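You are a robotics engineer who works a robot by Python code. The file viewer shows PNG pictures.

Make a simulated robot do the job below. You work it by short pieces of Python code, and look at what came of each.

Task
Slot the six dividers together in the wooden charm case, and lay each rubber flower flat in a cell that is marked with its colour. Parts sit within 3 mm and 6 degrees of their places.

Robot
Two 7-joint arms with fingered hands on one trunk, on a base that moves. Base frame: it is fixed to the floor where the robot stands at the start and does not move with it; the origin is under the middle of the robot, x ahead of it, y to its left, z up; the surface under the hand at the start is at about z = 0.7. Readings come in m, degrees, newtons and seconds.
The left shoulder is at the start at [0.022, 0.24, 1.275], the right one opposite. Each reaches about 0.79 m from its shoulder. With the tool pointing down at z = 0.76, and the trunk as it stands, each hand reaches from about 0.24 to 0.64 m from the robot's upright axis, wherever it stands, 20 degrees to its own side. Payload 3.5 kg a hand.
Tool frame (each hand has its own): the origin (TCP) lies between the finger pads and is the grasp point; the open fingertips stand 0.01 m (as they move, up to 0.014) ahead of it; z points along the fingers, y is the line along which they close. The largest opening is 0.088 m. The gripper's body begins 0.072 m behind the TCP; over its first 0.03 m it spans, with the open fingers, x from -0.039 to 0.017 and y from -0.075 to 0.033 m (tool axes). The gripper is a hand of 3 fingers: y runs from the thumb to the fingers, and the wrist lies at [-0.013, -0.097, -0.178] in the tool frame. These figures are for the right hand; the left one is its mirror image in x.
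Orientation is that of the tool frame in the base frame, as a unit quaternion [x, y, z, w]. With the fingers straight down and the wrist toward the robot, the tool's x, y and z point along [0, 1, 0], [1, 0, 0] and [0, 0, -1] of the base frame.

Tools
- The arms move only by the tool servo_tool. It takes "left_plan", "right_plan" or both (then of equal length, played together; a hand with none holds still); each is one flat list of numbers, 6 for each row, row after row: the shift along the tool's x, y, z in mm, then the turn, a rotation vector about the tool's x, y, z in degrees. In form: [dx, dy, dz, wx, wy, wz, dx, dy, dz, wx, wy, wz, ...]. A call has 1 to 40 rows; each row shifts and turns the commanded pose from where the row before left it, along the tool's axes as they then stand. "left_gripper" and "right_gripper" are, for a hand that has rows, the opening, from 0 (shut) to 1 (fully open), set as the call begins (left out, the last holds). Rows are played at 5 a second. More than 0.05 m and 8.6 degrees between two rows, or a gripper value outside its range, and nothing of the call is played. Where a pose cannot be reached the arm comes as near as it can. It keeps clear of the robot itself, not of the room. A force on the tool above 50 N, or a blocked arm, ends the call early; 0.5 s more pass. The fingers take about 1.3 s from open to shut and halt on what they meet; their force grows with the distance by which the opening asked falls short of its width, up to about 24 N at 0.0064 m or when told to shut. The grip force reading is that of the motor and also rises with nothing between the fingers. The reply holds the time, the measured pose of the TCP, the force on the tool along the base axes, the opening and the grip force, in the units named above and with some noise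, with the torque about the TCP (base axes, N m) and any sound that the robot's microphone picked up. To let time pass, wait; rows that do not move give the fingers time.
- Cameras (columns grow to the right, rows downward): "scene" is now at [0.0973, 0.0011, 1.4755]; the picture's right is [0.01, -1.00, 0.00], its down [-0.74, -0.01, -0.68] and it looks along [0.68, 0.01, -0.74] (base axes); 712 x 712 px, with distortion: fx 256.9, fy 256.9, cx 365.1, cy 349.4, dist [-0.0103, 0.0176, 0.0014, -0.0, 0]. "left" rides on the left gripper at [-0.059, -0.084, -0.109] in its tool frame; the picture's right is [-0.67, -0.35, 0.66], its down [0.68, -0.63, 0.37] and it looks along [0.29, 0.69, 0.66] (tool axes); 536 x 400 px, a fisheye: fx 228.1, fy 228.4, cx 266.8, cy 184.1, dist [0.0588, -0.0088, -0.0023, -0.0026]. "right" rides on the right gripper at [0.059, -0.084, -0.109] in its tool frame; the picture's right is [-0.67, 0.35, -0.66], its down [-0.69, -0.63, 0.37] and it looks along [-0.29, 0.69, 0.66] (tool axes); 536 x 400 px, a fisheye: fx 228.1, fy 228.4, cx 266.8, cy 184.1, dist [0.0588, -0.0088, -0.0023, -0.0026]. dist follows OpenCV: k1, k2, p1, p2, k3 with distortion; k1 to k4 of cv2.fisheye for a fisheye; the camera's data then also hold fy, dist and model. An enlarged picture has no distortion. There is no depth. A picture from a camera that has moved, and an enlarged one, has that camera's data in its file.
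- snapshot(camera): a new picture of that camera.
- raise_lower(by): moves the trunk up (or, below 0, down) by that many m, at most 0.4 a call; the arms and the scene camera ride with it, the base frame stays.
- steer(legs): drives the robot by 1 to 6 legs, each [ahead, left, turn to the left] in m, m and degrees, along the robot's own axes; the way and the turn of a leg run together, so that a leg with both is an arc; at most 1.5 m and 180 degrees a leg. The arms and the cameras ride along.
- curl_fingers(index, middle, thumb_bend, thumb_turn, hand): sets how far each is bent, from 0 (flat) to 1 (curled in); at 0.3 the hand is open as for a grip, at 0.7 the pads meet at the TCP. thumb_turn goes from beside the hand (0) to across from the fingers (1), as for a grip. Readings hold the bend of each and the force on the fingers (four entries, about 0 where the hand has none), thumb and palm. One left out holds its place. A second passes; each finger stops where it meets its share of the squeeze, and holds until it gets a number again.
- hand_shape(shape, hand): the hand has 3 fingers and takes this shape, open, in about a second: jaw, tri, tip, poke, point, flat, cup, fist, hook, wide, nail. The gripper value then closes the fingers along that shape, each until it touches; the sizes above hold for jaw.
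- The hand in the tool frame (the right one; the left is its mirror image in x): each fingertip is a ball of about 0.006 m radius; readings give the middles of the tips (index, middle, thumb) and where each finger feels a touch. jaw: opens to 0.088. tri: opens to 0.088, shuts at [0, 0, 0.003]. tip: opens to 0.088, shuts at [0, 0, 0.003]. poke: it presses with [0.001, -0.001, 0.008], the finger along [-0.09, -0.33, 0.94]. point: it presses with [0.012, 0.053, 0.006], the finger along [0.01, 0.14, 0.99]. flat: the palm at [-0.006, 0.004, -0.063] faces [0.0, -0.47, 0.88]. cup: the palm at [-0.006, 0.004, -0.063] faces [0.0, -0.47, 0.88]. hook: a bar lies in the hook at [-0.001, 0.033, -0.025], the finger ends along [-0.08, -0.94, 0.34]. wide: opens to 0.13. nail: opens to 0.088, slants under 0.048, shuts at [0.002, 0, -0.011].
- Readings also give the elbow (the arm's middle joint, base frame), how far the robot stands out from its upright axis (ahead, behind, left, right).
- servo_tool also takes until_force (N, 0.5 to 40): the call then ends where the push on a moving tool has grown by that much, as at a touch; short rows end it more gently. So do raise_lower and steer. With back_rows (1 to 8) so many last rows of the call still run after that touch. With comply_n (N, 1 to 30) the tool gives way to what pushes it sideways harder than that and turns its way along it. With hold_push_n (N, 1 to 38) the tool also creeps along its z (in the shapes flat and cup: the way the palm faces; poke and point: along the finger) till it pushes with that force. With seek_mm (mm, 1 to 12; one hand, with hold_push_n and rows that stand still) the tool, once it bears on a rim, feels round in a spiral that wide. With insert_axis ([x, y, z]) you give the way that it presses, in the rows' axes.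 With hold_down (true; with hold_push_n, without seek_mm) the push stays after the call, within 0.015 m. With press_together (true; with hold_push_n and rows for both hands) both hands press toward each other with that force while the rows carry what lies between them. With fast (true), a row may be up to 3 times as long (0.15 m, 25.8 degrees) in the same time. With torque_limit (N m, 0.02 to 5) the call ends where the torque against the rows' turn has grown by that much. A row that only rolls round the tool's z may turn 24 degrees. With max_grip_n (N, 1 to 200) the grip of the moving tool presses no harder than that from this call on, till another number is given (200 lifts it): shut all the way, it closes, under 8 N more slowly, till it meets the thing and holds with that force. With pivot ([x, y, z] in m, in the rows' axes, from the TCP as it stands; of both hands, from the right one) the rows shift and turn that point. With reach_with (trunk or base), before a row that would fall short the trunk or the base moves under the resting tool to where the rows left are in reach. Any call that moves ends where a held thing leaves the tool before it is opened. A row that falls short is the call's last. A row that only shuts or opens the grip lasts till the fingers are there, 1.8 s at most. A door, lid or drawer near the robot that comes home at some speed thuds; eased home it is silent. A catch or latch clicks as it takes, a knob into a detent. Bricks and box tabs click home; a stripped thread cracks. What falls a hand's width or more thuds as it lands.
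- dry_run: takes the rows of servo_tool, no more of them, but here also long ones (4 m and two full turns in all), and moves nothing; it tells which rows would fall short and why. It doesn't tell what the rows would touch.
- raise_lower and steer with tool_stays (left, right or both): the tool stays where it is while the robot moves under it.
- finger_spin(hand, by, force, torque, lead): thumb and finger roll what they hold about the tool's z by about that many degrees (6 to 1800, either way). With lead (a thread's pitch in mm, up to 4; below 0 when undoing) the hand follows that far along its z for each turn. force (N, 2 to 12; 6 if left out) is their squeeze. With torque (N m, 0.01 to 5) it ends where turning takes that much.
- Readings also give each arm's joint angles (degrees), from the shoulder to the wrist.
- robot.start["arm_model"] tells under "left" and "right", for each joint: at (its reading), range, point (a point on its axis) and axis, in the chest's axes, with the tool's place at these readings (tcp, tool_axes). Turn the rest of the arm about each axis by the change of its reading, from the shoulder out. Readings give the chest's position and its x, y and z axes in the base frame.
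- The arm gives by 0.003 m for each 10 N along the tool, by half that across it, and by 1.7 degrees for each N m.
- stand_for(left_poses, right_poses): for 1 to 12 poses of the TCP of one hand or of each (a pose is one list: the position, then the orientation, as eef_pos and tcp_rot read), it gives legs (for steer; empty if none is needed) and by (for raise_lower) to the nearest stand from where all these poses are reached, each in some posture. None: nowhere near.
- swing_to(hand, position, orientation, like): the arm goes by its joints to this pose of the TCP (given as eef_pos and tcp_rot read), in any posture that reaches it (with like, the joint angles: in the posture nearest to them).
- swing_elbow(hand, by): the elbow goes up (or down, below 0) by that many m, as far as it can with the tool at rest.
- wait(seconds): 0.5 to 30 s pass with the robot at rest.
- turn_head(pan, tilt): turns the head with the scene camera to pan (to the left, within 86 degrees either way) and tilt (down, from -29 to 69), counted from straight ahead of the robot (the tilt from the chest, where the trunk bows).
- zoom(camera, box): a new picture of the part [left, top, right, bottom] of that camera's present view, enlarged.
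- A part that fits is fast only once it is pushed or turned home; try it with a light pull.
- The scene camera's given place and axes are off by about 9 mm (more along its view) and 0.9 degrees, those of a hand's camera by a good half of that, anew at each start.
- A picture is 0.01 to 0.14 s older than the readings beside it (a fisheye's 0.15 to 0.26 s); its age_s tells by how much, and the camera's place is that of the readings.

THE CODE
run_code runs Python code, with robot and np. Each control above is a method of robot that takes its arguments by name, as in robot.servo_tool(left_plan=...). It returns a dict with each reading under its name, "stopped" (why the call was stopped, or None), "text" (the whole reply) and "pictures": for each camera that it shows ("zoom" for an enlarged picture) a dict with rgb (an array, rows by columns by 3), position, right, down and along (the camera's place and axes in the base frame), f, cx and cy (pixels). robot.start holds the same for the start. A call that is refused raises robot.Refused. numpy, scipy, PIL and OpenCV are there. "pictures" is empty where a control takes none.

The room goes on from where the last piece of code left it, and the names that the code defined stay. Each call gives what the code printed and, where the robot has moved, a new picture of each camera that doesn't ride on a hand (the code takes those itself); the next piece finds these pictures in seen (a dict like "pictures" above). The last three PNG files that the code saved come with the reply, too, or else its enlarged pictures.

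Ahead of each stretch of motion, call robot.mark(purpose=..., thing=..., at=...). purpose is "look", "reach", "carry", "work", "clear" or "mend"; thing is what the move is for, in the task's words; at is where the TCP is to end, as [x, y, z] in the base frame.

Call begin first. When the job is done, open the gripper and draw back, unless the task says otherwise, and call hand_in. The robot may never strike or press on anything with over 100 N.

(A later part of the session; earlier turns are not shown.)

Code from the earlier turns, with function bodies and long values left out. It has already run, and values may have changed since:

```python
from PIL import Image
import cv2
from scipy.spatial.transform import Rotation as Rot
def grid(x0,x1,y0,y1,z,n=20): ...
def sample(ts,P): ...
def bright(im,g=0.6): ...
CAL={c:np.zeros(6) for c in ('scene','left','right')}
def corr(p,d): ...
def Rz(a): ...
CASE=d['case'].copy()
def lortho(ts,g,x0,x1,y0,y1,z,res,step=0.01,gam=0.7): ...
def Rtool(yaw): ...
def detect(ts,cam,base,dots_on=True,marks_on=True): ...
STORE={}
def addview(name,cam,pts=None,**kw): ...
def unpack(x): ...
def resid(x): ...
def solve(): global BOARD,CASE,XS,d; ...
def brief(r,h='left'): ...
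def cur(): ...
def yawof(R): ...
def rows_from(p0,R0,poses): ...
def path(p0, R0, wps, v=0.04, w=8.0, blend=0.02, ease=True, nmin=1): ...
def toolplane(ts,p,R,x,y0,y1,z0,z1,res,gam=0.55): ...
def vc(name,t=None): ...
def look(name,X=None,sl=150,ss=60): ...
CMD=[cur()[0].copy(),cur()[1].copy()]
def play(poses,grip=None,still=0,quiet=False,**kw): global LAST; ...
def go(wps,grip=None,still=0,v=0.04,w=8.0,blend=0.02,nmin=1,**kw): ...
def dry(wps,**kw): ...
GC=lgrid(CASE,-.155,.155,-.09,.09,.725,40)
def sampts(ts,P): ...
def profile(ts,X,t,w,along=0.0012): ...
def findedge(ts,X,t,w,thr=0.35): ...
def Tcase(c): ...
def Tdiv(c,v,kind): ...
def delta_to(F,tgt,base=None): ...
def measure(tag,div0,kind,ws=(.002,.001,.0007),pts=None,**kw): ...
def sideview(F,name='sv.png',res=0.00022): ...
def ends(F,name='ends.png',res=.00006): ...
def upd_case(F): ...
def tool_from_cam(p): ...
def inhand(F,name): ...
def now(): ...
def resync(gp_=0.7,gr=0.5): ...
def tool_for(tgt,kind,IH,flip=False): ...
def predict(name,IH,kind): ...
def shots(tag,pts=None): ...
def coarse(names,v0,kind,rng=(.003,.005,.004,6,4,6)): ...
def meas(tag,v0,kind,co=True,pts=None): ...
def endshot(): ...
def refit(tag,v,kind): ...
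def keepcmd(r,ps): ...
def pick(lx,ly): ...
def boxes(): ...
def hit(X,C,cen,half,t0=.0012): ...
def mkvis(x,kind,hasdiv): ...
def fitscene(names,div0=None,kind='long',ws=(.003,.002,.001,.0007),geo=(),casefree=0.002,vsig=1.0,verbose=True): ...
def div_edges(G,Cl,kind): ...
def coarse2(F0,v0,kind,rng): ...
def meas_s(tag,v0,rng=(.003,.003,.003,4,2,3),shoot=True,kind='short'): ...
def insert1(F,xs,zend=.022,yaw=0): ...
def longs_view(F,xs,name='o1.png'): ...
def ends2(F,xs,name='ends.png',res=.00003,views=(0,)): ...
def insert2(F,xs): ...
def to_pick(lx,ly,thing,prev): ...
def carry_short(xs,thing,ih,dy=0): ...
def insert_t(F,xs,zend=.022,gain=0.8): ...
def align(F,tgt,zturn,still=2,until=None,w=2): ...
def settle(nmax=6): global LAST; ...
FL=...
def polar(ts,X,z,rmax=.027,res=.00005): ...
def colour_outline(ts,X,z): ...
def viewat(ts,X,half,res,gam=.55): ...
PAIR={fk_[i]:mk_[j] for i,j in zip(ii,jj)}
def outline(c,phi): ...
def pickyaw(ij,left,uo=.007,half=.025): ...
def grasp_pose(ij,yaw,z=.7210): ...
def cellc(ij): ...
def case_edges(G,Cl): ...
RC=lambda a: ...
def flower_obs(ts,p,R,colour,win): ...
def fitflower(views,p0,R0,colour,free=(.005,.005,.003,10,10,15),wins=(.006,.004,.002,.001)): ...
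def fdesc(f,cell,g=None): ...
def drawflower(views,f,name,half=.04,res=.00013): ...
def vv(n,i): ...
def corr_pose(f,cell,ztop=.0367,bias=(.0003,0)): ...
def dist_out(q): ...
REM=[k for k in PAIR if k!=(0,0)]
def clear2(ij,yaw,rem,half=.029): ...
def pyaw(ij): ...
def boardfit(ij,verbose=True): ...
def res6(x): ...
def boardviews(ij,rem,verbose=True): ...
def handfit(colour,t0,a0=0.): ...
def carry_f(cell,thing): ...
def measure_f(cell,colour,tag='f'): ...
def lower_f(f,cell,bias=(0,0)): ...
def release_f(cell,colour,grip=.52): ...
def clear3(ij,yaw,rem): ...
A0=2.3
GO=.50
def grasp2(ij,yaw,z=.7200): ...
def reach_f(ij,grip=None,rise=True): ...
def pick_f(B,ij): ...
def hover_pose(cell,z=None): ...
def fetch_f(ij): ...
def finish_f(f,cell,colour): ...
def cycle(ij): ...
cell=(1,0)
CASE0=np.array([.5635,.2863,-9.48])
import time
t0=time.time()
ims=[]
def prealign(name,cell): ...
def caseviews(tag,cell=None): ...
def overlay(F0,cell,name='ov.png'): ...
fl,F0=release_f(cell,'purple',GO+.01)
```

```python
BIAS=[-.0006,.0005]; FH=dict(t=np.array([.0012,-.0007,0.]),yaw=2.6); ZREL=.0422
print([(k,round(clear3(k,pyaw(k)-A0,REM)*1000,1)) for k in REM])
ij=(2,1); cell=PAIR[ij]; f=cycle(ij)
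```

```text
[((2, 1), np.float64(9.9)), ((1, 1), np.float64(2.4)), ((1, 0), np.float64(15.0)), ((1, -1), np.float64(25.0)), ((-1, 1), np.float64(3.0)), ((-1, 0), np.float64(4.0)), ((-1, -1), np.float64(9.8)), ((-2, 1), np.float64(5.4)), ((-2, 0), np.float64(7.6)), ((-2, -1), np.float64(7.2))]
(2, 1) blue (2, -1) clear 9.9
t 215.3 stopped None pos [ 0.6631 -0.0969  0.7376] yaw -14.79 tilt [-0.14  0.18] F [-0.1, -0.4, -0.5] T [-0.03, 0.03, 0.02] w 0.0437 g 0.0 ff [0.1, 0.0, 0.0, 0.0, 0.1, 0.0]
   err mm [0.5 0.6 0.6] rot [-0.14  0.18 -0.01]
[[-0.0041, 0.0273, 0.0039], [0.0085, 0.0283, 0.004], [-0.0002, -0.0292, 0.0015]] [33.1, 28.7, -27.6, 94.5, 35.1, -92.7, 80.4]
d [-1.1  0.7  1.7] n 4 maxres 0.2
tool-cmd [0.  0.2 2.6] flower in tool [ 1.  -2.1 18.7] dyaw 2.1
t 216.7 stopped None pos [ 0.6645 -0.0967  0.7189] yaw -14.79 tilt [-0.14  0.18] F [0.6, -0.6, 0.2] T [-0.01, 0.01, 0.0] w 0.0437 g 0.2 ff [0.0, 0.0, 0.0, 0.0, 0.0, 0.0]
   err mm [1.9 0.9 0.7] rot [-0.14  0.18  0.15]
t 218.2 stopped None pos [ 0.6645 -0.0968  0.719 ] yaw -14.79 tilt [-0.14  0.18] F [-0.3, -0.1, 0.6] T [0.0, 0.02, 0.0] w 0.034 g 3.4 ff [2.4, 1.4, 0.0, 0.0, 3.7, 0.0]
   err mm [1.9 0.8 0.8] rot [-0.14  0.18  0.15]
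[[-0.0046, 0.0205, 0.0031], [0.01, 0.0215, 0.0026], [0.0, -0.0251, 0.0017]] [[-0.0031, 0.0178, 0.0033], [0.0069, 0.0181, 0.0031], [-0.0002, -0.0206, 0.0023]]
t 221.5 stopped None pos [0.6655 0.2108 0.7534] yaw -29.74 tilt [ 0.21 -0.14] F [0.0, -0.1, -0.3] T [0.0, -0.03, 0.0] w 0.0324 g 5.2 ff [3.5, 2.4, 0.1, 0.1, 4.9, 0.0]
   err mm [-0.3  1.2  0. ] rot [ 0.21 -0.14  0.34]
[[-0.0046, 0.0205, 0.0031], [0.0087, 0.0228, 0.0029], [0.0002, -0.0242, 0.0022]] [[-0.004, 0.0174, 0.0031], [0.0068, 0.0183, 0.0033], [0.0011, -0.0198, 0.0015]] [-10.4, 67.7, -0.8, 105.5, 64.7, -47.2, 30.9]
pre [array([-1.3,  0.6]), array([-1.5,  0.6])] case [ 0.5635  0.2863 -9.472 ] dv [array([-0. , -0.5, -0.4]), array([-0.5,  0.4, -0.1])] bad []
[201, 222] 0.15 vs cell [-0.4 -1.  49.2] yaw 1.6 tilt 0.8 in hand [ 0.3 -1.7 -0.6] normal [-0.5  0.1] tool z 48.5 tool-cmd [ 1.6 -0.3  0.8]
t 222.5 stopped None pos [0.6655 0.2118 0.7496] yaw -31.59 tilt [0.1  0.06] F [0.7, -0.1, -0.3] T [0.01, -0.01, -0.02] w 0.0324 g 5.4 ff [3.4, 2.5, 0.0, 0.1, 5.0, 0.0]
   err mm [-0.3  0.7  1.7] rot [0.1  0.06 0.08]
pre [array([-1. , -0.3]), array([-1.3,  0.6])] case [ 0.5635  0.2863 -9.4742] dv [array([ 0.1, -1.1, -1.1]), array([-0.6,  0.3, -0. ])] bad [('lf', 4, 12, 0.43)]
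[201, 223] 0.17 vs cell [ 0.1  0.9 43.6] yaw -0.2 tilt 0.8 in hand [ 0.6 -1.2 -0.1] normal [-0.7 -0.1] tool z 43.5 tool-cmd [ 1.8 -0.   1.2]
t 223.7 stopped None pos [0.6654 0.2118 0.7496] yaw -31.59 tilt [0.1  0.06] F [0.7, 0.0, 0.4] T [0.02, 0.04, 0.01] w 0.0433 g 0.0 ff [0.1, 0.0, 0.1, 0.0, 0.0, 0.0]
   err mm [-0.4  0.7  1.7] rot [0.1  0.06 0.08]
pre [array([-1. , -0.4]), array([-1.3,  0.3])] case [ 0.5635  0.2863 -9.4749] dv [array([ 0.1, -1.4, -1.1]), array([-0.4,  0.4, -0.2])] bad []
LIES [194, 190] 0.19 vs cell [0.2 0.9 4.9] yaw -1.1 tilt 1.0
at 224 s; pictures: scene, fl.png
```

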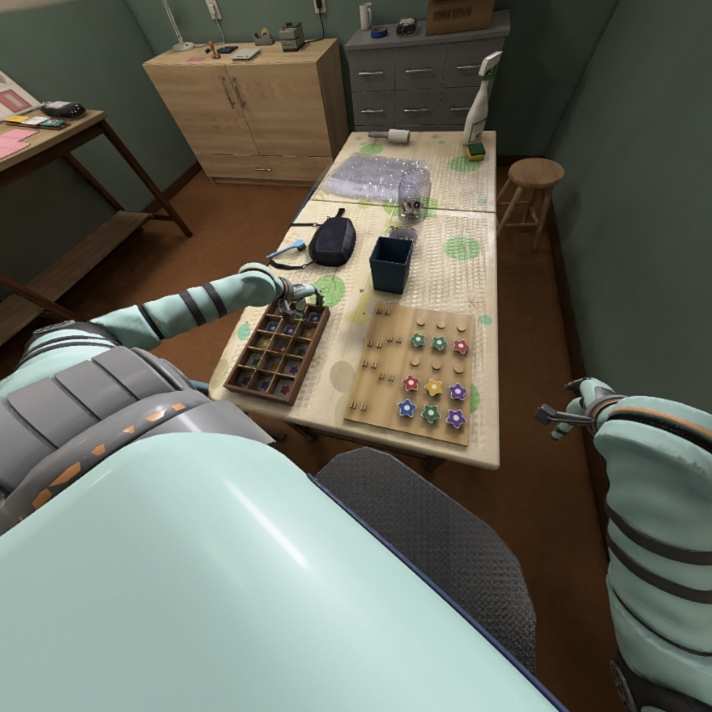

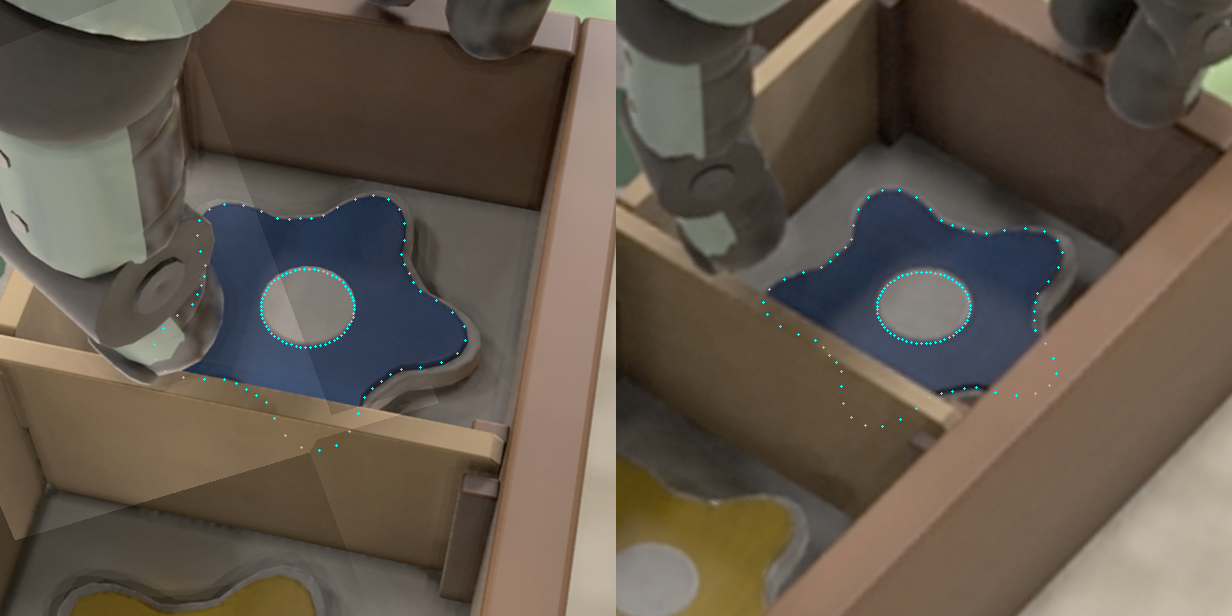

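```python
BIAS=[-.0005,.0003]; FH=dict(t=np.array([.0009,-.001,0.]),yaw=3.); OFF=np.array([.0012,0,.0013])
ij=(1,-1); cell=PAIR[ij]; f=cycle(ij)
```

```text
(1, -1) red (2, 1) clear 25.0
t 227.9 stopped None pos [ 0.5836 -0.196   0.7372] yaw -28.66 tilt [-0.04 -0.16] F [0.4, -0.1, 0.3] T [0.0, -0.01, -0.01] w 0.0437 g 0.0 ff [0.0, 0.0, 0.0, 0.0, 0.0, 0.0]
   err mm [0.8 1.1 0.2] rot [-0.04 -0.16  0.12]
[[-0.0048, 0.0276, 0.0043], [0.0085, 0.0289, 0.0036], [0.0002, -0.028, 0.0025]] [37.3, 18.5, -36.9, 92.8, 31.4, -92.5, 77.1]
d [-1.2  0.1  0.4] n 5 maxres 0.1
tool-cmd [0.6 0.4 1.8] flower in tool [ 0.4 -2.5 17.9] dyaw 2.2
t 229.1 stopped None pos [ 0.5834 -0.1966  0.7183] yaw -28.66 tilt [-0.04 -0.16] F [0.3, -0.3, 0.0] T [-0.02, -0.01, 0.02] w 0.0437 g 0.1 ff [0.0, 0.0, 0.0, 0.0, 0.0, 0.0]
   err mm [ 1.2  0.8 -0.7] rot [-0.04 -0.16  0.21]
t 230.4 stopped None pos [ 0.5825 -0.1961  0.7186] yaw -28.66 tilt [-0.04 -0.16] F [0.1, 0.6, -0.7] T [-0.02, 0.04, 0.02] w 0.0323 g 5.1 ff [3.0, 2.0, 0.0, 0.1, 5.1, 0.0]
   err mm [ 0.3  1.3 -0.4] rot [-0.04 -0.16  0.21]
[[-0.0045, 0.0222, 0.0025], [0.0102, 0.0222, 0.0036], [0.0001, -0.0246, 0.0029]] [[-0.0023, 0.0187, 0.0029], [0.0074, 0.0189, 0.0039], [0.0001, -0.018, 0.0025]]
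t 235.3 stopped None pos [0.6831 0.3243 0.7541] yaw -30.41 tilt [0.1  0.06] F [-0.7, 0.0, -1.0] T [0.0, 0.0, 0.0] w 0.031 g 4.8 ff [3.2, 3.1, 0.0, 0.0, 4.8, 0.0]
   err mm [-1.5  1.8  0.5] rot [0.1  0.06 0.06]
[[-0.0046, 0.023, 0.0041], [0.009, 0.0222, 0.0033], [0.0005, -0.0245, 0.0031]] [[-0.0033, 0.0189, 0.0038], [0.0078, 0.0189, 0.0028], [0.0013, -0.0185, 0.0029]] [-19.3, 73.2, 5.0, 89.1, 95.0, -36.0, -6.3]
pre [array([-0.6,  0.8]), array([-1.3,  0.2])] case [ 0.5635  0.2863 -9.4746] dv [array([-0.3,  0.1, -0.1]), array([-0.3,  0.5, -0.2])] bad [('lf', 1, 20, 0.43)]
[198, 224] 0.17 vs cell [ 0.8  0.3 48.3] yaw -1.1 tilt 2.4 in hand [1.3 0.1 0. ] normal [-2.4 -0.2] tool z 48.3 tool-cmd [0.9 0.3 0.4]
t 236.3 stopped None pos [0.6823 0.3232 0.7493] yaw -29.33 tilt [0.2  0.12] F [-0.9, 0.4, -0.6] T [-0.01, 0.01, 0.0] w 0.0325 g 4.8 ff [3.7, 3.0, 0.0, 0.0, 5.2, 0.0]
   err mm [-1.   0.5  0.9] rot [0.2  0.12 0.09]
pre [array([-1.3,  1.1]), array([-1.3,  0. ])] case [ 0.5635  0.2863 -9.4765] dv [array([-0.4,  0.4, -0.5]), array([-0.2,  0.5, -0.2])] bad []
[201, 224] 0.14 vs cell [-0.9 -1.1 44.9] yaw 1.8 tilt 3.8 in hand [ 0.3 -0.4 -1.4] normal [-3.7  0.4] tool z 43.5 tool-cmd [ 1.2 -0.3  0.7]
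t 237.5 stopped None pos [0.6823 0.3233 0.7494] yaw -29.33 tilt [0.2  0.12] F [0.1, 0.4, 0.4] T [0.02, -0.02, -0.03] w 0.0441 g 0.1 ff [0.0, 0.0, 0.0, 0.0, 0.0, 0.0]
   err mm [-1.   0.6  1. ] rot [0.2  0.12 0.09]
pre [array([-1.2,  1.4]), array([-1.2,  0.2])] case [ 0.5635  0.2863 -9.4764] dv [array([-0.6,  0.6, -0.5]), array([-0.2,  0.5, -0.1])] bad [('lfb', 1, 20, 0.42)]
LIES [211, 180] 0.16 vs cell [ 2.1 -2.5  5.8] yaw 0.9 tilt 0.8
at 238 s; pictures: scene, fl.png
```

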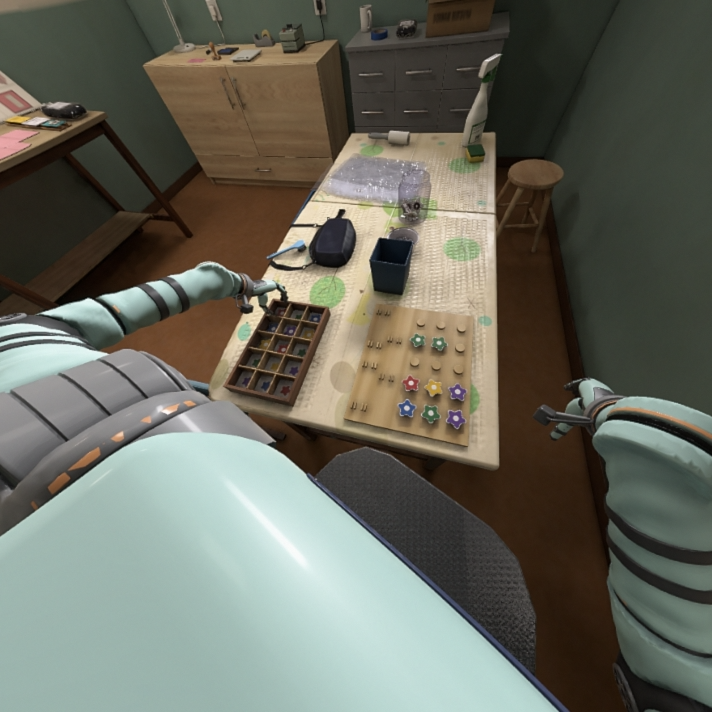

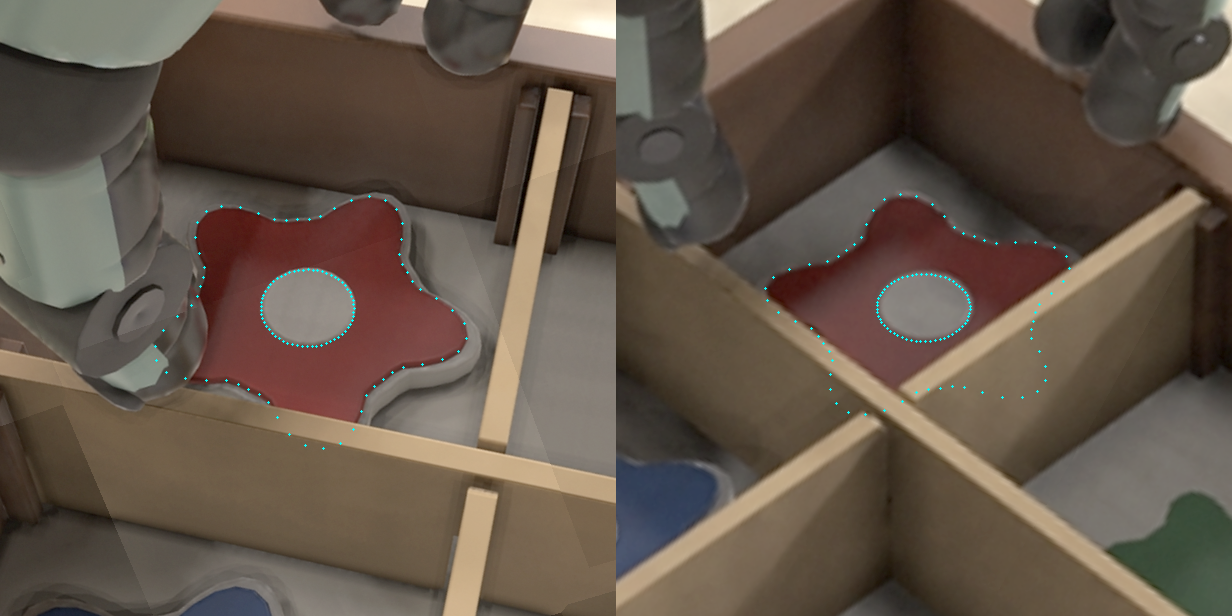

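```python
BIAS=[-.0008,.0006]; TG=np.array([.0011,-.0021,.0006]); FH['t'][2]=.0005
ij=(1,0); cell=PAIR[ij]; f=cycle(ij)
```

```text
(1, 0) green (0, -1) clear 21.4
t 242.0 stopped None pos [ 0.5925 -0.1413  0.7375] yaw -31.69 tilt [-0.1  -0.06] F [-0.9, 0.0, -0.6] T [-0.03, 0.02, -0.02] w 0.0443 g 0.2 ff [0.1, 0.0, 0.1, 0.1, 0.1, 0.0]
   err mm [1.7 1.5 0.5] rot [-0.1  -0.06  0.04]
[[-0.0054, 0.0287, 0.003], [0.0104, 0.029, 0.0036], [-0.0004, -0.0287, 0.002]] [31.8, 27.7, -35.5, 101.0, 35.5, -88.8, 72.3]
d [-1.3  0.3  1.4] n 5 maxres 0.2
tool-cmd [0.9 0.8 0.6] flower in tool [-0.1 -2.5 16.7] dyaw 2.1
t 243.2 stopped None pos [ 0.5914 -0.1422  0.7206] yaw -31.69 tilt [-0.1  -0.06] F [-0.1, 0.3, -0.2] T [0.04, 0.0, 0.0] w 0.0443 g 0.0 ff [0.1, 0.0, 0.1, 0.0, 0.1, 0.0]
   err mm [ 1.5  1.4 -0.3] rot [-0.1  -0.06  0.28]
t 244.5 stopped None pos [ 0.5914 -0.142   0.7207] yaw -31.69 tilt [-0.1  -0.06] F [-0.4, 0.1, -0.5] T [0.02, -0.03, 0.01] w 0.0345 g 3.8 ff [2.2, 1.3, 0.0, 0.1, 3.6, 0.0]
   err mm [ 1.5  1.6 -0.2] rot [-0.1  -0.06  0.28]
[[-0.0048, 0.0235, 0.0024], [0.0088, 0.0227, 0.0027], [0.0006, -0.0243, 0.0017]] [[-0.0028, 0.0186, 0.0031], [0.0056, 0.0179, 0.003], [0.0, -0.0192, 0.0021]]
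t 248.7 stopped None pos [0.5527 0.2292 0.7548] yaw -30.41 tilt [0.26 0.01] F [0.1, -1.1, -0.6] T [-0.01, 0.0, 0.0] w 0.0332 g 5.4 ff [3.1, 2.5, 0.1, 0.0, 4.8, 0.0]
   err mm [-0.6  0.4  1.2] rot [0.26 0.01 0.07]
[[-0.0047, 0.0214, 0.0026], [0.0098, 0.0217, 0.0028], [0.0004, -0.0241, 0.0029]] [[-0.0032, 0.0179, 0.0038], [0.0072, 0.0188, 0.0032], [0.0, -0.0191, 0.003]] [-36.5, 69.6, 6.7, 124.3, 45.2, -38.8, 46.2]
pre [array([-1.5, -0.7]), array([-0.9,  0.3])] case [ 0.5635  0.2863 -9.4786] dv [array([ 0.1, -0.2, -0.2]), array([-0.3,  0.5,  0.2])] bad []
[189, 226] 0.19 vs cell [ 0.6  1.1 47.2] yaw -0.3 tilt 1.7 in hand [ 1.5 -0.2  1.9] normal [-1.5 -0.6] tool z 49.2 tool-cmd [1.  0.9 1.3]
t 249.8 stopped None pos [0.5514 0.2288 0.747 ] yaw -29.84 tilt [0.04 0.16] F [-0.8, 0.6, 0.2] T [0.03, 0.0, 0.01] w 0.0332 g 4.9 ff [3.1, 2.5, 0.0, 0.0, 4.7, 0.1]
   err mm [-0.5  0.3  0.4] rot [0.04 0.16 0.38]
pre [array([-0.1,  0.3]), array([-1.2,  0. ])] case [ 0.5635  0.2863 -9.4812] dv [array([0.2, 0.1, 0.4]), array([-0.1,  0.6, -0. ])] bad []
[191, 229] 0.18 vs cell [-0.8 -0.9 40.5] yaw 0.1 tilt 1.2 in hand [ 1.3 -0.6  1.3] normal [-1.1 -0.3] tool z 41.9 tool-cmd [ 1.2 -0.6  0.9]
NOT RELEASED
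at 250 s; pictures: scene, fl.png
```

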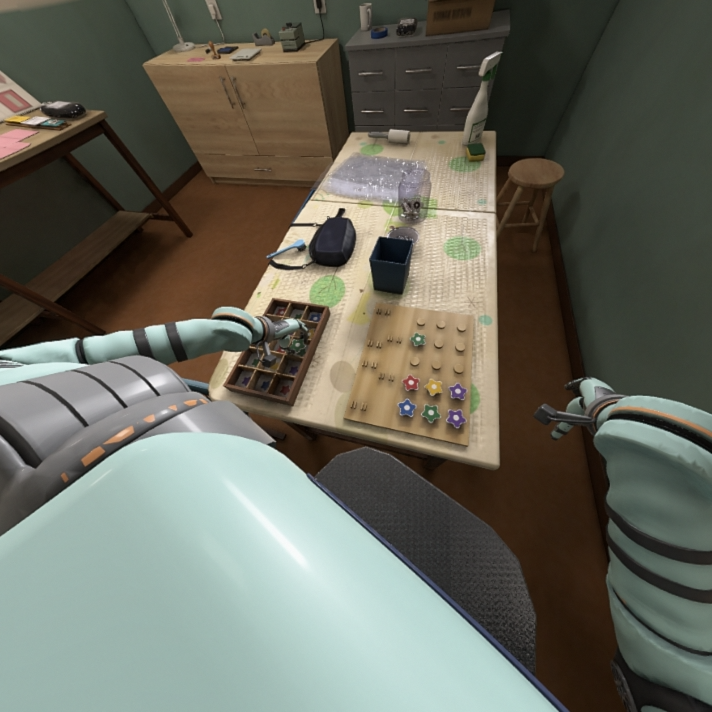

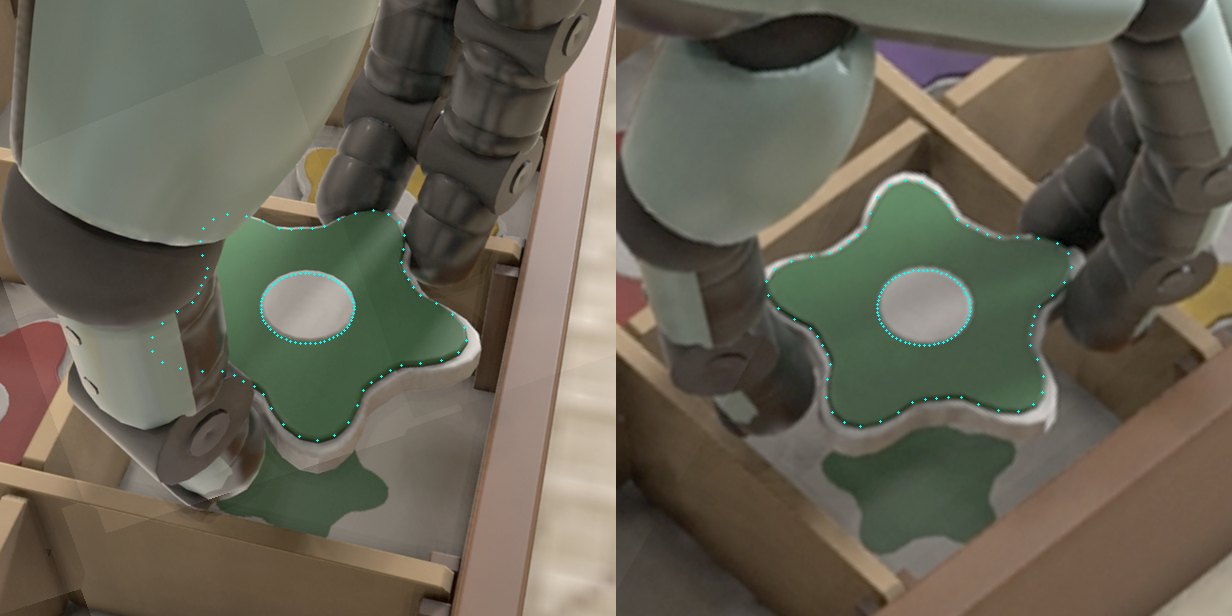

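```python
fl,F0=release_f(cell,'green',GO+.01)
```

```text
t 251.1 stopped None pos [0.5514 0.2289 0.747 ] yaw -29.84 tilt [0.14 0.21] F [-0.4, 0.0, -0.3] T [-0.02, 0.02, -0.04] w 0.0442 g 0.1 ff [0.1, 0.0, 0.0, 0.0, 0.0, 0.1]
   err mm [-0.5  0.4  0.4] rot [0.14 0.21 0.38]
pre [array([-0.3,  0.3]), array([-1.2,  0.3])] case [ 0.5635  0.2863 -9.4794] dv [array([-0. ,  0. ,  0.2]), array([-0.4,  0.6,  0.1])] bad []
LIES [188, 209] 0.24 vs cell [ 0.5 -0.9  5. ] yaw 0.2 tilt 1.0
at 251 s; pictures: scene, fl.png
```

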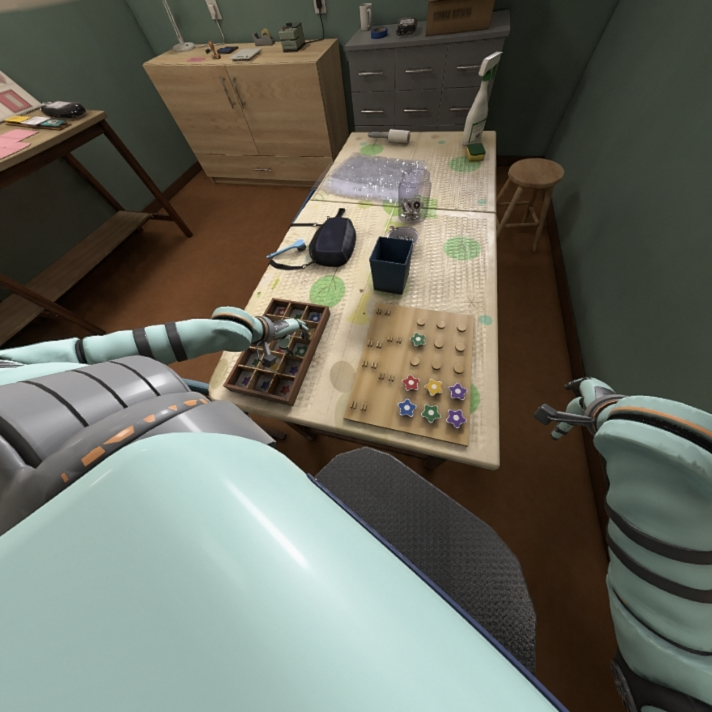

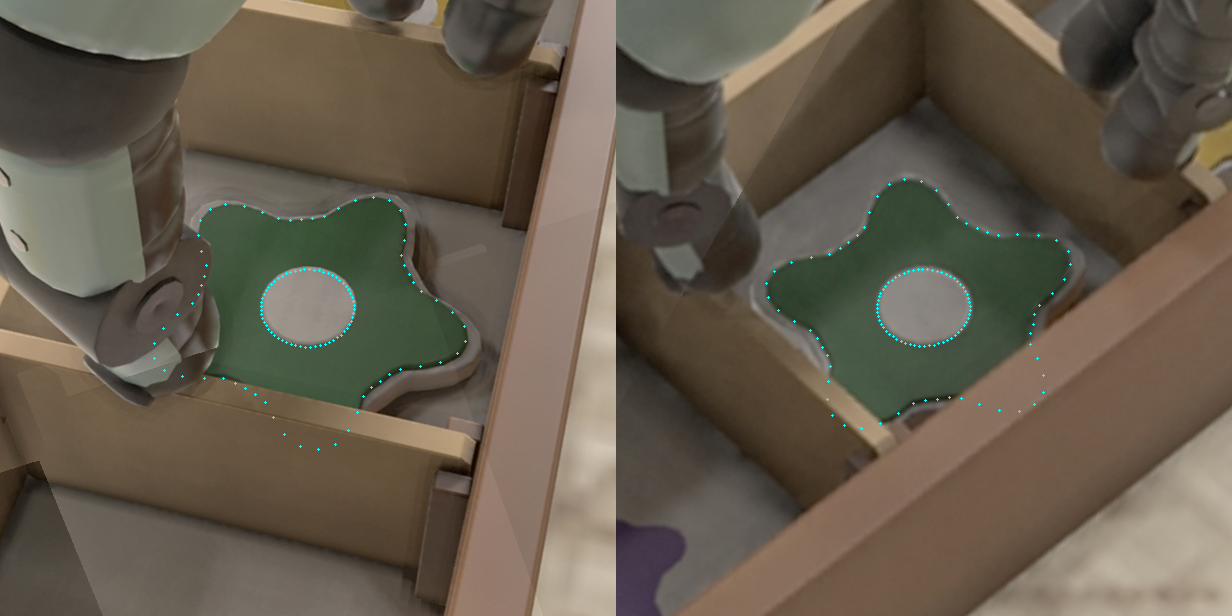

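```python
BIAS=[-.0009,.0006]; TG[2]=.0004
def finish_f(f,cell,colour):
    r=lower_f(f,cell,[BIAS[0],BIAS[1]+.0004])
    f,F0=measure_f(cell,colour); l,yw,tl=fdesc(f,cell)
    if r['stopped'] or np.hypot(*(l[:2]-BIAS))>.0017 or abs(yw)>2.8 or tl>7 or min(f['n'])<120: print('NOT RELEASED'); return f
    release_f(cell,colour,GO+.01); return f
ij=(1,1); cell=PAIR[ij]; f=cycle(ij)
```

```text
(1, 1) green (2, 0) clear 81.6
t 254.0 stopped None pos [ 0.5999 -0.0873  0.7362] yaw -57.37 tilt [ 0.17 -0.19] F [0.0, 0.5, -0.4] T [-0.01, -0.02, -0.02] w 0.0447 g 0.1 ff [0.0, 0.1, 0.0, 0.0, 0.0, 0.0]
   err mm [ 2.   1.5 -0.8] rot [ 0.17 -0.19  0.46]
[[-0.0049, 0.0272, 0.0031], [0.0098, 0.0278, 0.0029], [-0.0002, -0.0291, 0.003]] [29.8, 45.4, -36.5, 104.9, 53.6, -66.8, 39.3]
d [-1.   1.2  1.1] n 4 maxres 0.2
tool-cmd [1.4 1.4 1.4] flower in tool [-0.7 -1.9 17.5] dyaw 2.0
t 255.3 stopped None pos [ 0.5984 -0.0897  0.72  ] yaw -57.95 tilt [ 0.14 -0.08] F [0.0, 0.6, 0.8] T [-0.03, 0.02, 0.02] w 0.0447 g 0.2 ff [0.0, 0.1, 0.0, 0.1, 0.1, 0.0]
   err mm [2.  0.3 0.1] rot [ 0.14 -0.08  0.16]
t 256.6 stopped None pos [ 0.5985 -0.0896  0.7199] yaw -57.95 tilt [ 0.14 -0.08] F [0.0, 0.1, 0.2] T [0.01, 0.01, 0.0] w 0.034 g 5.5 ff [3.0, 2.1, 0.1, 0.0, 4.9, 0.0]
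   err mm [2.1 0.4 0. ] rot [ 0.14 -0.08  0.16]
[[-0.0047, 0.0221, 0.0029], [0.0092, 0.023, 0.0028], [-0.0002, -0.0234, 0.0032]] [[-0.0033, 0.0175, 0.0033], [0.0058, 0.0205, 0.0026], [-0.0007, -0.0189, 0.0038]]
t 260.1 stopped None pos [0.6762 0.2684 0.7548] yaw -30.41 tilt [-0.1  -0.06] F [-0.3, 0.3, -0.6] T [0.01, 0.0, 0.0] w 0.0326 g 5.5 ff [2.7, 2.5, 0.1, 0.0, 4.7, 0.1]
   err mm [1.  2.2 1.2] rot [-0.1  -0.06  0.07]
[[-0.0052, 0.0222, 0.0032], [0.0092, 0.023, 0.0028], [0.001, -0.0243, 0.0019]] [[-0.0032, 0.017, 0.0036], [0.0064, 0.0187, 0.0035], [0.0015, -0.0206, 0.002]] [-16.5, 82.8, -6.6, 98.7, 77.0, -26.6, 18.8]
pre [array([-1.2,  1.8]), array([-1.3,  0.3])] case [ 0.5635  0.2863 -9.4732] dv [array([-0.1, -0.1,  0.1]), array([-0.2,  0.4, -0. ])] bad []
[198, 216] 0.19 vs cell [ 0.9  1.7 49.5] yaw -1.8 tilt 4.5 in hand [ 2.1 -1.1  0.4] normal [-4.4 -1.4] tool z 49.9 tool-cmd [1.8 0.5 2. ]
t 261.1 stopped None pos [0.6745 0.2674 0.7479] yaw -28.66 tilt [0. 0.] F [0.1, -0.7, -0.1] T [0.01, -0.04, 0.01] w 0.0326 g 5.6 ff [2.8, 2.5, 0.1, 0.0, 4.7, 0.1]
   err mm [1.1 1.6 1.1] rot [0.   0.   0.05]
pre [array([-1.2,  0.8]), array([-1.5,  0. ])] case [ 0.5635  0.2863 -9.4776] dv [array([-0.1,  0.2,  0.3]), array([-0.1,  0.6, -0.2])] bad []
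[198, 223] 0.18 vs cell [-1.2  0.4 42.1] yaw 0.8 tilt 2.8 in hand [ 1.8 -1.3  0.4] normal [-2.9  0.3] tool z 42.5 tool-cmd [1.7 0.1 1.3]
t 262.3 stopped None pos [0.6745 0.2675 0.748 ] yaw -28.66 tilt [0.04 0.16] F [0.1, 0.1, -0.7] T [-0.01, -0.02, 0.01] w 0.044 g 0.1 ff [0.1, 0.1, 0.0, 0.0, 0.0, 0.1]
   err mm [1.1 1.7 1.2] rot [0.04 0.16 0.05]
pre [array([-1. ,  0.2]), array([-1.3,  0.2])] case [ 0.5635  0.2863 -9.4757] dv [array([ 0.1, -0.4,  0.1]), array([-0.2,  0.6, -0.3])] bad [('lfb', 1, 18, 0.48)]
LIES [194, 165] 0.22 vs cell [-0.2  0.3  5.3] yaw 0.6 tilt 0.7
at 262 s; pictures: scene, fl.png
```

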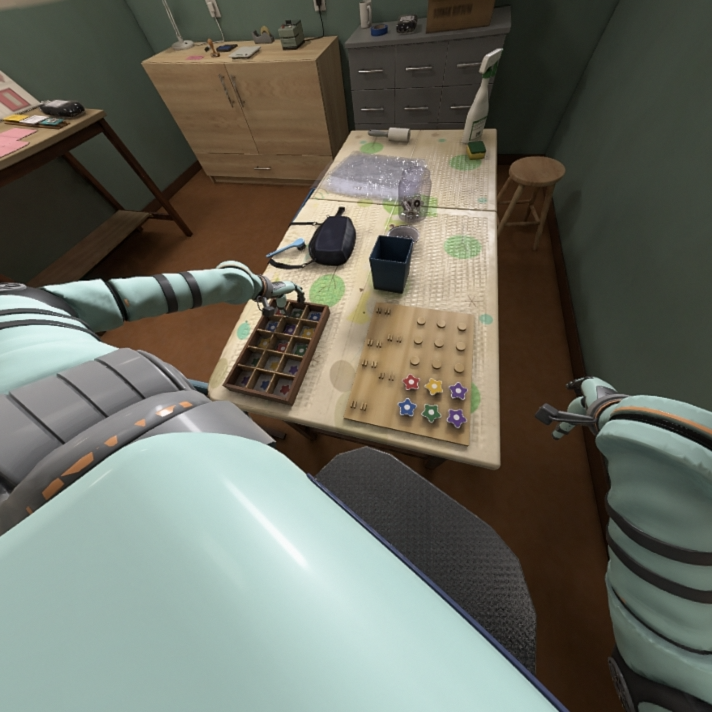

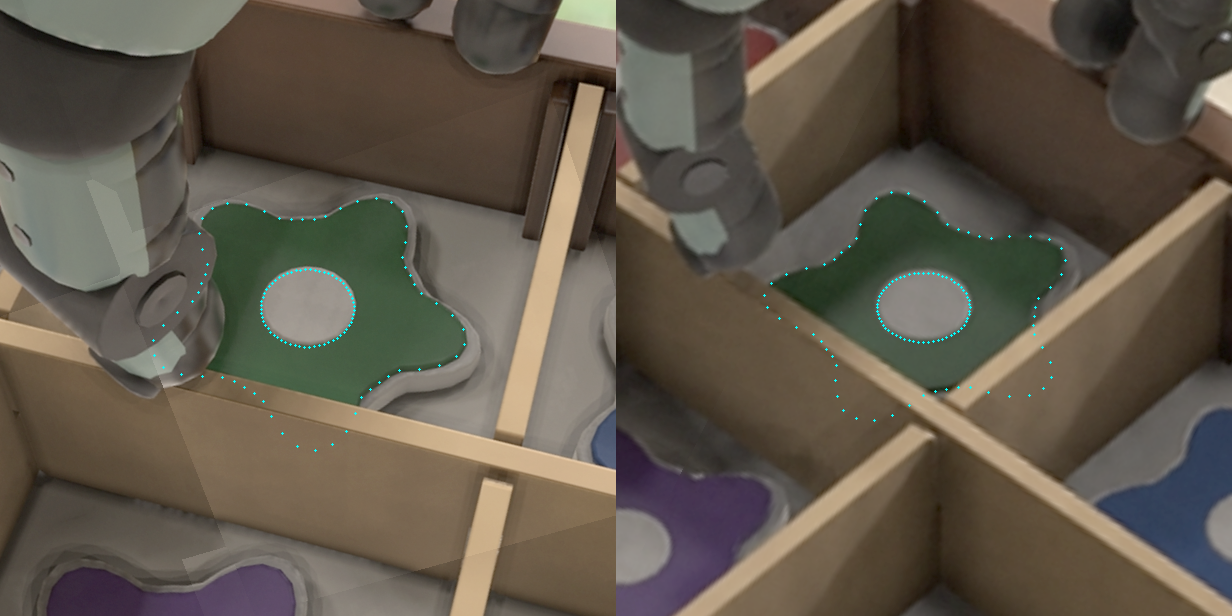

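```python
print([(k,round(pyaw(k)-A0,1),round(clear3(k,pyaw(k)-A0,REM)*1000,1)) for k in REM])
for k in REM:
    g=grasp2(k,pyaw(k)-A0); h=hover_pose(PAIR[k])
    wps=[(CMD[0]+[0,0,.02],CMD[1]),(g[0]+[0,0,.045],g[1]),g,(g[0]+[0,0,.045],g[1]),(h[0]+[0,0,.017],h[1]),(h[0]-[0,0,.008],h[1])]
    ps=path(*CMD,wps,v=.05,w=8.5)
    print(k,PAIR[k],len(ps),robot.dry_run(left_plan=rows_from(*CMD,ps))['text'][:400])
```

```text
[((-1, 1), -66.8, np.float64(3.0)), ((-1, 0), -54.8, np.float64(4.0)), ((-1, -1), -8.8, np.float64(9.8)), ((-2, 1), -5.8, np.float64(5.4)), ((-2, 0), -40.5, np.float64(7.6)), ((-2, -1), -34.5, np.float64(7.2))]
(-1, 1) (-2, -1) 18 every row is in reach
left fingertips at the last pose, as now bent (base frame): [[0.464, 0.229, 0.742], [0.471, 0.242, 0.743], [0.416, 0.263, 0.743]]
(-1, 0) (-1, 0) 21 every row is in reach
left fingertips at the last pose, as now bent (base frame): [[0.529, 0.276, 0.742], [0.536, 0.289, 0.743], [0.481, 0.31, 0.743]]
(-1, -1) (-1, -1) 22 every row is in reach
left fingertips at the last pose, as now bent (base frame): [[0.52, 0.22, 0.742], [0.527, 0.233, 0.743], [0.472, 0.254, 0.743]]
(-2, 1) (-2, 0) 20 left hand would fall short: row 14, 15, 16, 17, 18, 19 (row 14: joint 4 at its end (1 is at the shoulder); short by 0.046 m and 3.0 degrees; another posture of the arm reaches the last pose; with reach_with the robot looks for a place from which the rows are in reach)
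left fingertips at the last pose, as now bent (base frame): [[0.473, 0.285, 0.742], [0.48, 0.298, 0.743], [0.425, 0.319, 0.743]]
(-2, 0) (-1, 1) 23 left hand would fall short: row 15, 16, 17, 18, 19, 20, 21, 22 (row 15: joint 4 at its end (1 is at the shoulder); short by 0.006 m and 0.0 degrees; another posture of the arm reaches the last pose; with reach_with the robot looks for a place from which the rows are in reach)
left fingertips at the last pose, as now bent (base frame): [[0.538, 0.333, 0.742], [0.546, 0.346, 0.743], [0.49, 0.366, 0.
(-2, -1) (-2, 1) 25 left hand would fall short: row 17, 18, 19, 20, 21, 22, 23, 24 (row 17: joint 4 at its end (1 is at the shoulder); short by 0.021 m and 0.0 degrees; another posture of the arm reaches the last pose; with reach_with the robot looks for a place from which the rows are in reach)
left fingertips at the last pose, as now bent (base frame): [[0.482, 0.342, 0.742], [0.489, 0.355, 0.743], [0.434, 0.375, 0
at 262 s; pictures: scene
```

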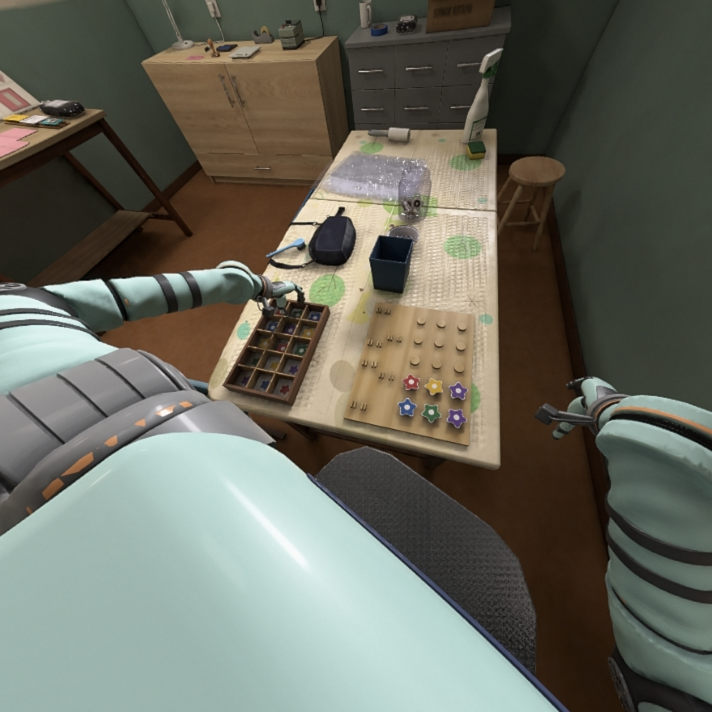

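```python
from scipy.spatial.transform import Slerp
def via(a,b,xv):
    # bowed via point where the straight line would pass too near the shoulder
    if xv is None: return []
    s=np.clip((.14-a[0][1])/(b[0][1]-a[0][1]),.25,.75); m=a[0]+s*(b[0]-a[0])
    if m[0]>=xv: return []
    m[0]=xv; return [(m,Slerp([0,1],Rot.from_matrix([a[1],b[1]]))([s]).as_matrix()[0])]
for xv in (.49,.52):
  for k in [(-2,1),(-2,0),(-2,-1)]:
    g=grasp2(k,pyaw(k)-A0); h=hover_pose(PAIR[k]); a=(g[0]+[0,0,.045],g[1]); b=(h[0]+[0,0,.017],h[1])
    wps=[(CMD[0]+[0,0,.02],CMD[1]),a,g,a]+via(a,b,xv)+[b,(h[0]-[0,0,.008],h[1])]
    ps=path(*CMD,wps,v=.04,w=8.5)
    print(xv,k,PAIR[k],len(ps),robot.dry_run(left_plan=rows_from(*CMD,ps))['text'].split('\n')[0][:300])
```

```text
0.49 (-2, 1) (-2, 0) 25 left hand would fall short: row 18, 19, 20, 21, 22, 23, 24 (row 18: joint 4 at its end (1 is at the shoulder); short by 0.036 m and 2.0 degrees; another posture of the arm reaches the last pose; with reach_with the robot looks for a place from which the rows are in reach)
0.49 (-2, 0) (-1, 1) 29 every row is in reach
0.49 (-2, -1) (-2, 1) 31 every row is in reach
0.52 (-2, 1) (-2, 0) 25 every row is in reach
0.52 (-2, 0) (-1, 1) 29 every row is in reach
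0.52 (-2, -1) (-2, 1) 32 every row is in reach
at 262 s; pictures: scene
```

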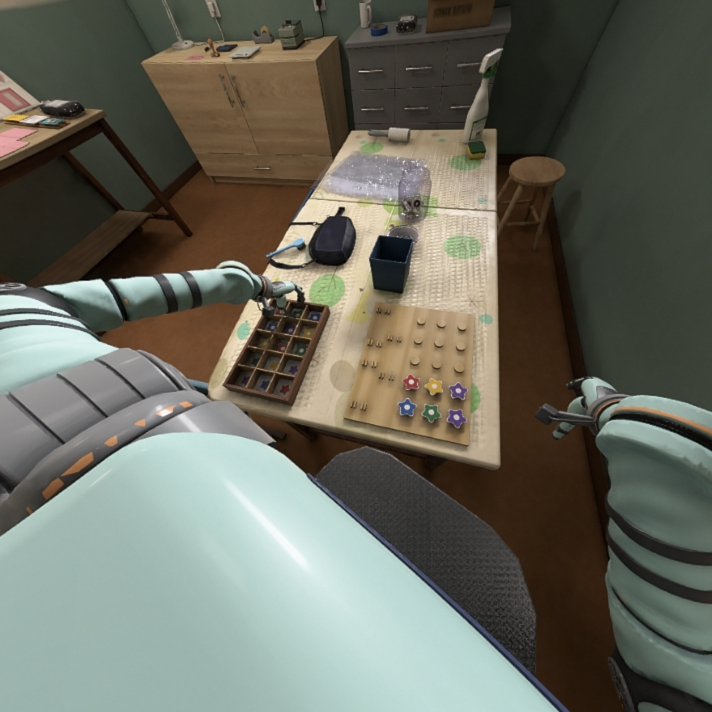

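```python
def arc(a,b,xv):
    if xv is None: return []
    s0=np.clip((.14-a[0][1])/(b[0][1]-a[0][1]),.3,.7); dx=xv-(a[0][0]+s0*(b[0][0]-a[0][0]))
    if dx<=0: return []
    sl=Slerp([0,1],Rot.from_matrix([a[1],b[1]]))
    return [(a[0]+s*(b[0]-a[0])+[dx*s*(1-s)/(s0*(1-s0)),0,0],sl([s]).as_matrix()[0]) for s in (.17,.33,.5,.67,.83)]
def firstok(mk,tail):
    for xv in (.50,.52,.54,.56):
        ps=mk(xv); t=robot.dry_run(left_plan=rows_from(*CMD,ps+tail))['text']
        if t.startswith('every row'): return ps
    print(t); return None
def reach_f(ij,grip=None):
    wp=grasp2(ij,pyaw(ij)-A0); wp=(wp[0]-[.0007,.0007,0],wp[1]); p=CMD[0].copy(); hv=(np.r_[wp[0][:2],.7365],wp[1]); a=(np.r_[p[:2],.772],CMD[1]); b=(np.r_[wp[0][:2],.768],wp[1])
    ps=firstok(lambda xv:path(*CMD,[a]+arc(a,b,xv)+[b,(np.r_[wp[0][:2],.7405],wp[1])],v=.04,blend=.02)+[hv],[wp])
    if ps is None: return None
    robot.mark(purpose='reach',thing=FL[ij]+' flower',at=[float(x) for x in wp[0]])
    r=play(ps,grip=grip,still=2); print(r['left_fingertips'],r['left_joint angles']); return r
def carry_f(cell,thing):
    wp=hover_pose(cell); p=CMD[0].copy(); p0=path(*CMD,[(p+[0,0,.008],CMD[1])],v=.008,ease=False); a=(np.r_[p[:2],.770],CMD[1]); b=(wp[0]+[0,0,.017],wp[1])
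    ps=firstok(lambda xv:p0+path(*p0[-1],[a]+arc(a,b,xv)+[b,(wp[0]+[0,0,.004],wp[1])],v=.04,blend=.02)+[wp],[(wp[0]-[0,0,.01],wp[1])])
    if ps is None: return None
    robot.mark(purpose='carry',thing=thing,at=[float(wp[0][0]),float(wp[0][1]),float(CASE[2]+ZREL)])
    r=play(ps,still=2); print(r['left_fingertips'],r.get('left_touch'),r['left_joint angles']); return r
FH=dict(t=np.array([.0013,-.0007,.0004]),yaw=2.7)
def hover_pose(cell,z=None):
    z=CASE[2]+ZREL+.007 if z is None else z
    R=Rtool(CASE[3]-18-FH['yaw']); c=cellc(cell)-R@FH['t']+Rz(CASE[3])@[BIAS[0],BIAS[1],0]; return np.r_[c[:2],z]-OFF,R
ij=(-1,-1); cell=PAIR[ij]; f=cycle(ij)
```

```text
(-1, -1) purple (-1, -1) clear 9.8
t 266.6 stopped None pos [ 0.4576 -0.178   0.7366] yaw -8.51 tilt [ 0.07 -0.09] F [0.7, -0.2, 0.7] T [-0.01, -0.01, -0.01] w 0.0442 g 0.0 ff [0.0, 0.0, 0.0, 0.1, 0.1, 0.0]
   err mm [1.2 0.3 0.1] rot [ 0.07 -0.09  0.24]
[[-0.0052, 0.0292, 0.0036], [0.0099, 0.0281, 0.0024], [0.0005, -0.0292, 0.0035]] [24.2, 5.3, -44.7, 105.5, 21.0, -123.6, 110.4]
d [-1.   0.2  1.1] n 5 maxres 0.2
tool-cmd [ 0.1 -0.3  1.7] flower in tool [ 2.1 -1.6 17.3] dyaw 2.1
t 267.9 stopped None pos [ 0.459  -0.1779  0.7199] yaw -8.51 tilt [ 0.07 -0.09] F [-0.7, -0.4, -0.1] T [0.0, 0.01, 0.02] w 0.0442 g 0.1 ff [0.1, 0.0, 0.1, 0.0, 0.0, 0.0]
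   err mm [ 2.  -0.5  0.3] rot [ 0.07 -0.09  0.44]
t 269.3 stopped None pos [ 0.459  -0.1779  0.72  ] yaw -8.51 tilt [ 0.07 -0.09] F [0.1, 0.6, -0.3] T [-0.01, 0.01, 0.02] w 0.0329 g 4.0 ff [2.3, 1.2, 0.0, 0.0, 3.5, 0.0]
   err mm [ 2.  -0.5  0.4] rot [ 0.07 -0.09  0.44]
[[-0.005, 0.0226, 0.0042], [0.0103, 0.0234, 0.0026], [0.0001, -0.024, 0.0031]] [[-0.0031, 0.0191, 0.004], [0.007, 0.0194, 0.0029], [0.0, -0.0194, 0.0025]]
t 273.5 stopped None pos [0.4965 0.2395 0.755 ] yaw -29.84 tilt [ 0.43 -0.28] F [-0.8, -0.1, -1.0] T [0.01, -0.03, 0.02] w 0.0329 g 5.1 ff [3.2, 2.6, 0.1, 0.1, 4.8, 0.0]
   err mm [0.6 0.8 1.4] rot [ 0.43 -0.28  0.33]
[[-0.006, 0.0224, 0.0032], [0.009, 0.0219, 0.003], [0.0001, -0.024, 0.0031]] [[-0.004, 0.0181, 0.0033], [0.007, 0.0191, 0.0032], [-0.0004, -0.0186, 0.0031]] [-50.1, 77.2, 4.3, 131.4, 15.8, -32.5, 74.4]
pre [array([-1. , -1.3]), array([-1.3,  0.6])] case [ 0.5635  0.2863 -9.4727] dv [array([ 0. , -0.1, -0.2]), array([-0.6,  0.5,  0.1])] bad []
[189, 229] 0.26 vs cell [-0.2  0.2 48.7] yaw 1.6 tilt 1.7 in hand [ 0.7 -0.2  0.3] normal [-0.5 -1.3] tool z 49.0 tool-cmd [1.8 0.3 1.1]
t 274.5 stopped None pos [0.4941 0.2401 0.7478] yaw -31.33 tilt [ 0.21 -0.14] F [0.6, -0.4, 0.2] T [0.01, 0.02, 0.02] w 0.0329 g 5.3 ff [3.1, 2.7, 0.1, 0.1, 4.8, 0.0]
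   err mm [-1.2  0.5  1. ] rot [ 0.21 -0.14  0.42]
pre [array([-0.7, -0.1]), array([-1.2,  0.5])] case [ 0.5635  0.2863 -9.4765] dv [array([0.3, 0.3, 0.3]), array([-0.4,  0.3, -0. ])] bad []
[191, 235] 0.13 vs cell [-1.4  0.8 41.4] yaw -1.6 tilt 1.1 in hand [ 1.3 -0.1  0.3] normal [-0.5 -0.5] tool z 41.7 tool-cmd [ 0.7 -0.3  0.6]
t 275.7 stopped None pos [0.4941 0.2401 0.7479] yaw -31.33 tilt [ 0.21 -0.14] F [-0.8, -0.4, 0.6] T [0.0, 0.03, 0.02] w 0.0437 g 0.1 ff [0.0, 0.1, 0.1, 0.0, 0.1, 0.1]
   err mm [-1.2  0.5  1.1] rot [ 0.21 -0.14  0.42]
pre [array([-0.6,  0. ]), array([-1.3,  0.5])] case [ 0.5635  0.2863 -9.4762] dv [array([0. , 0.2, 0.2]), array([-0.4,  0.4, -0. ])] bad []
LIES [189, 210] 0.16 vs cell [-0.6 -0.3  5. ] yaw -3.2 tilt 0.9
at 276 s; pictures: scene, fl.png
```

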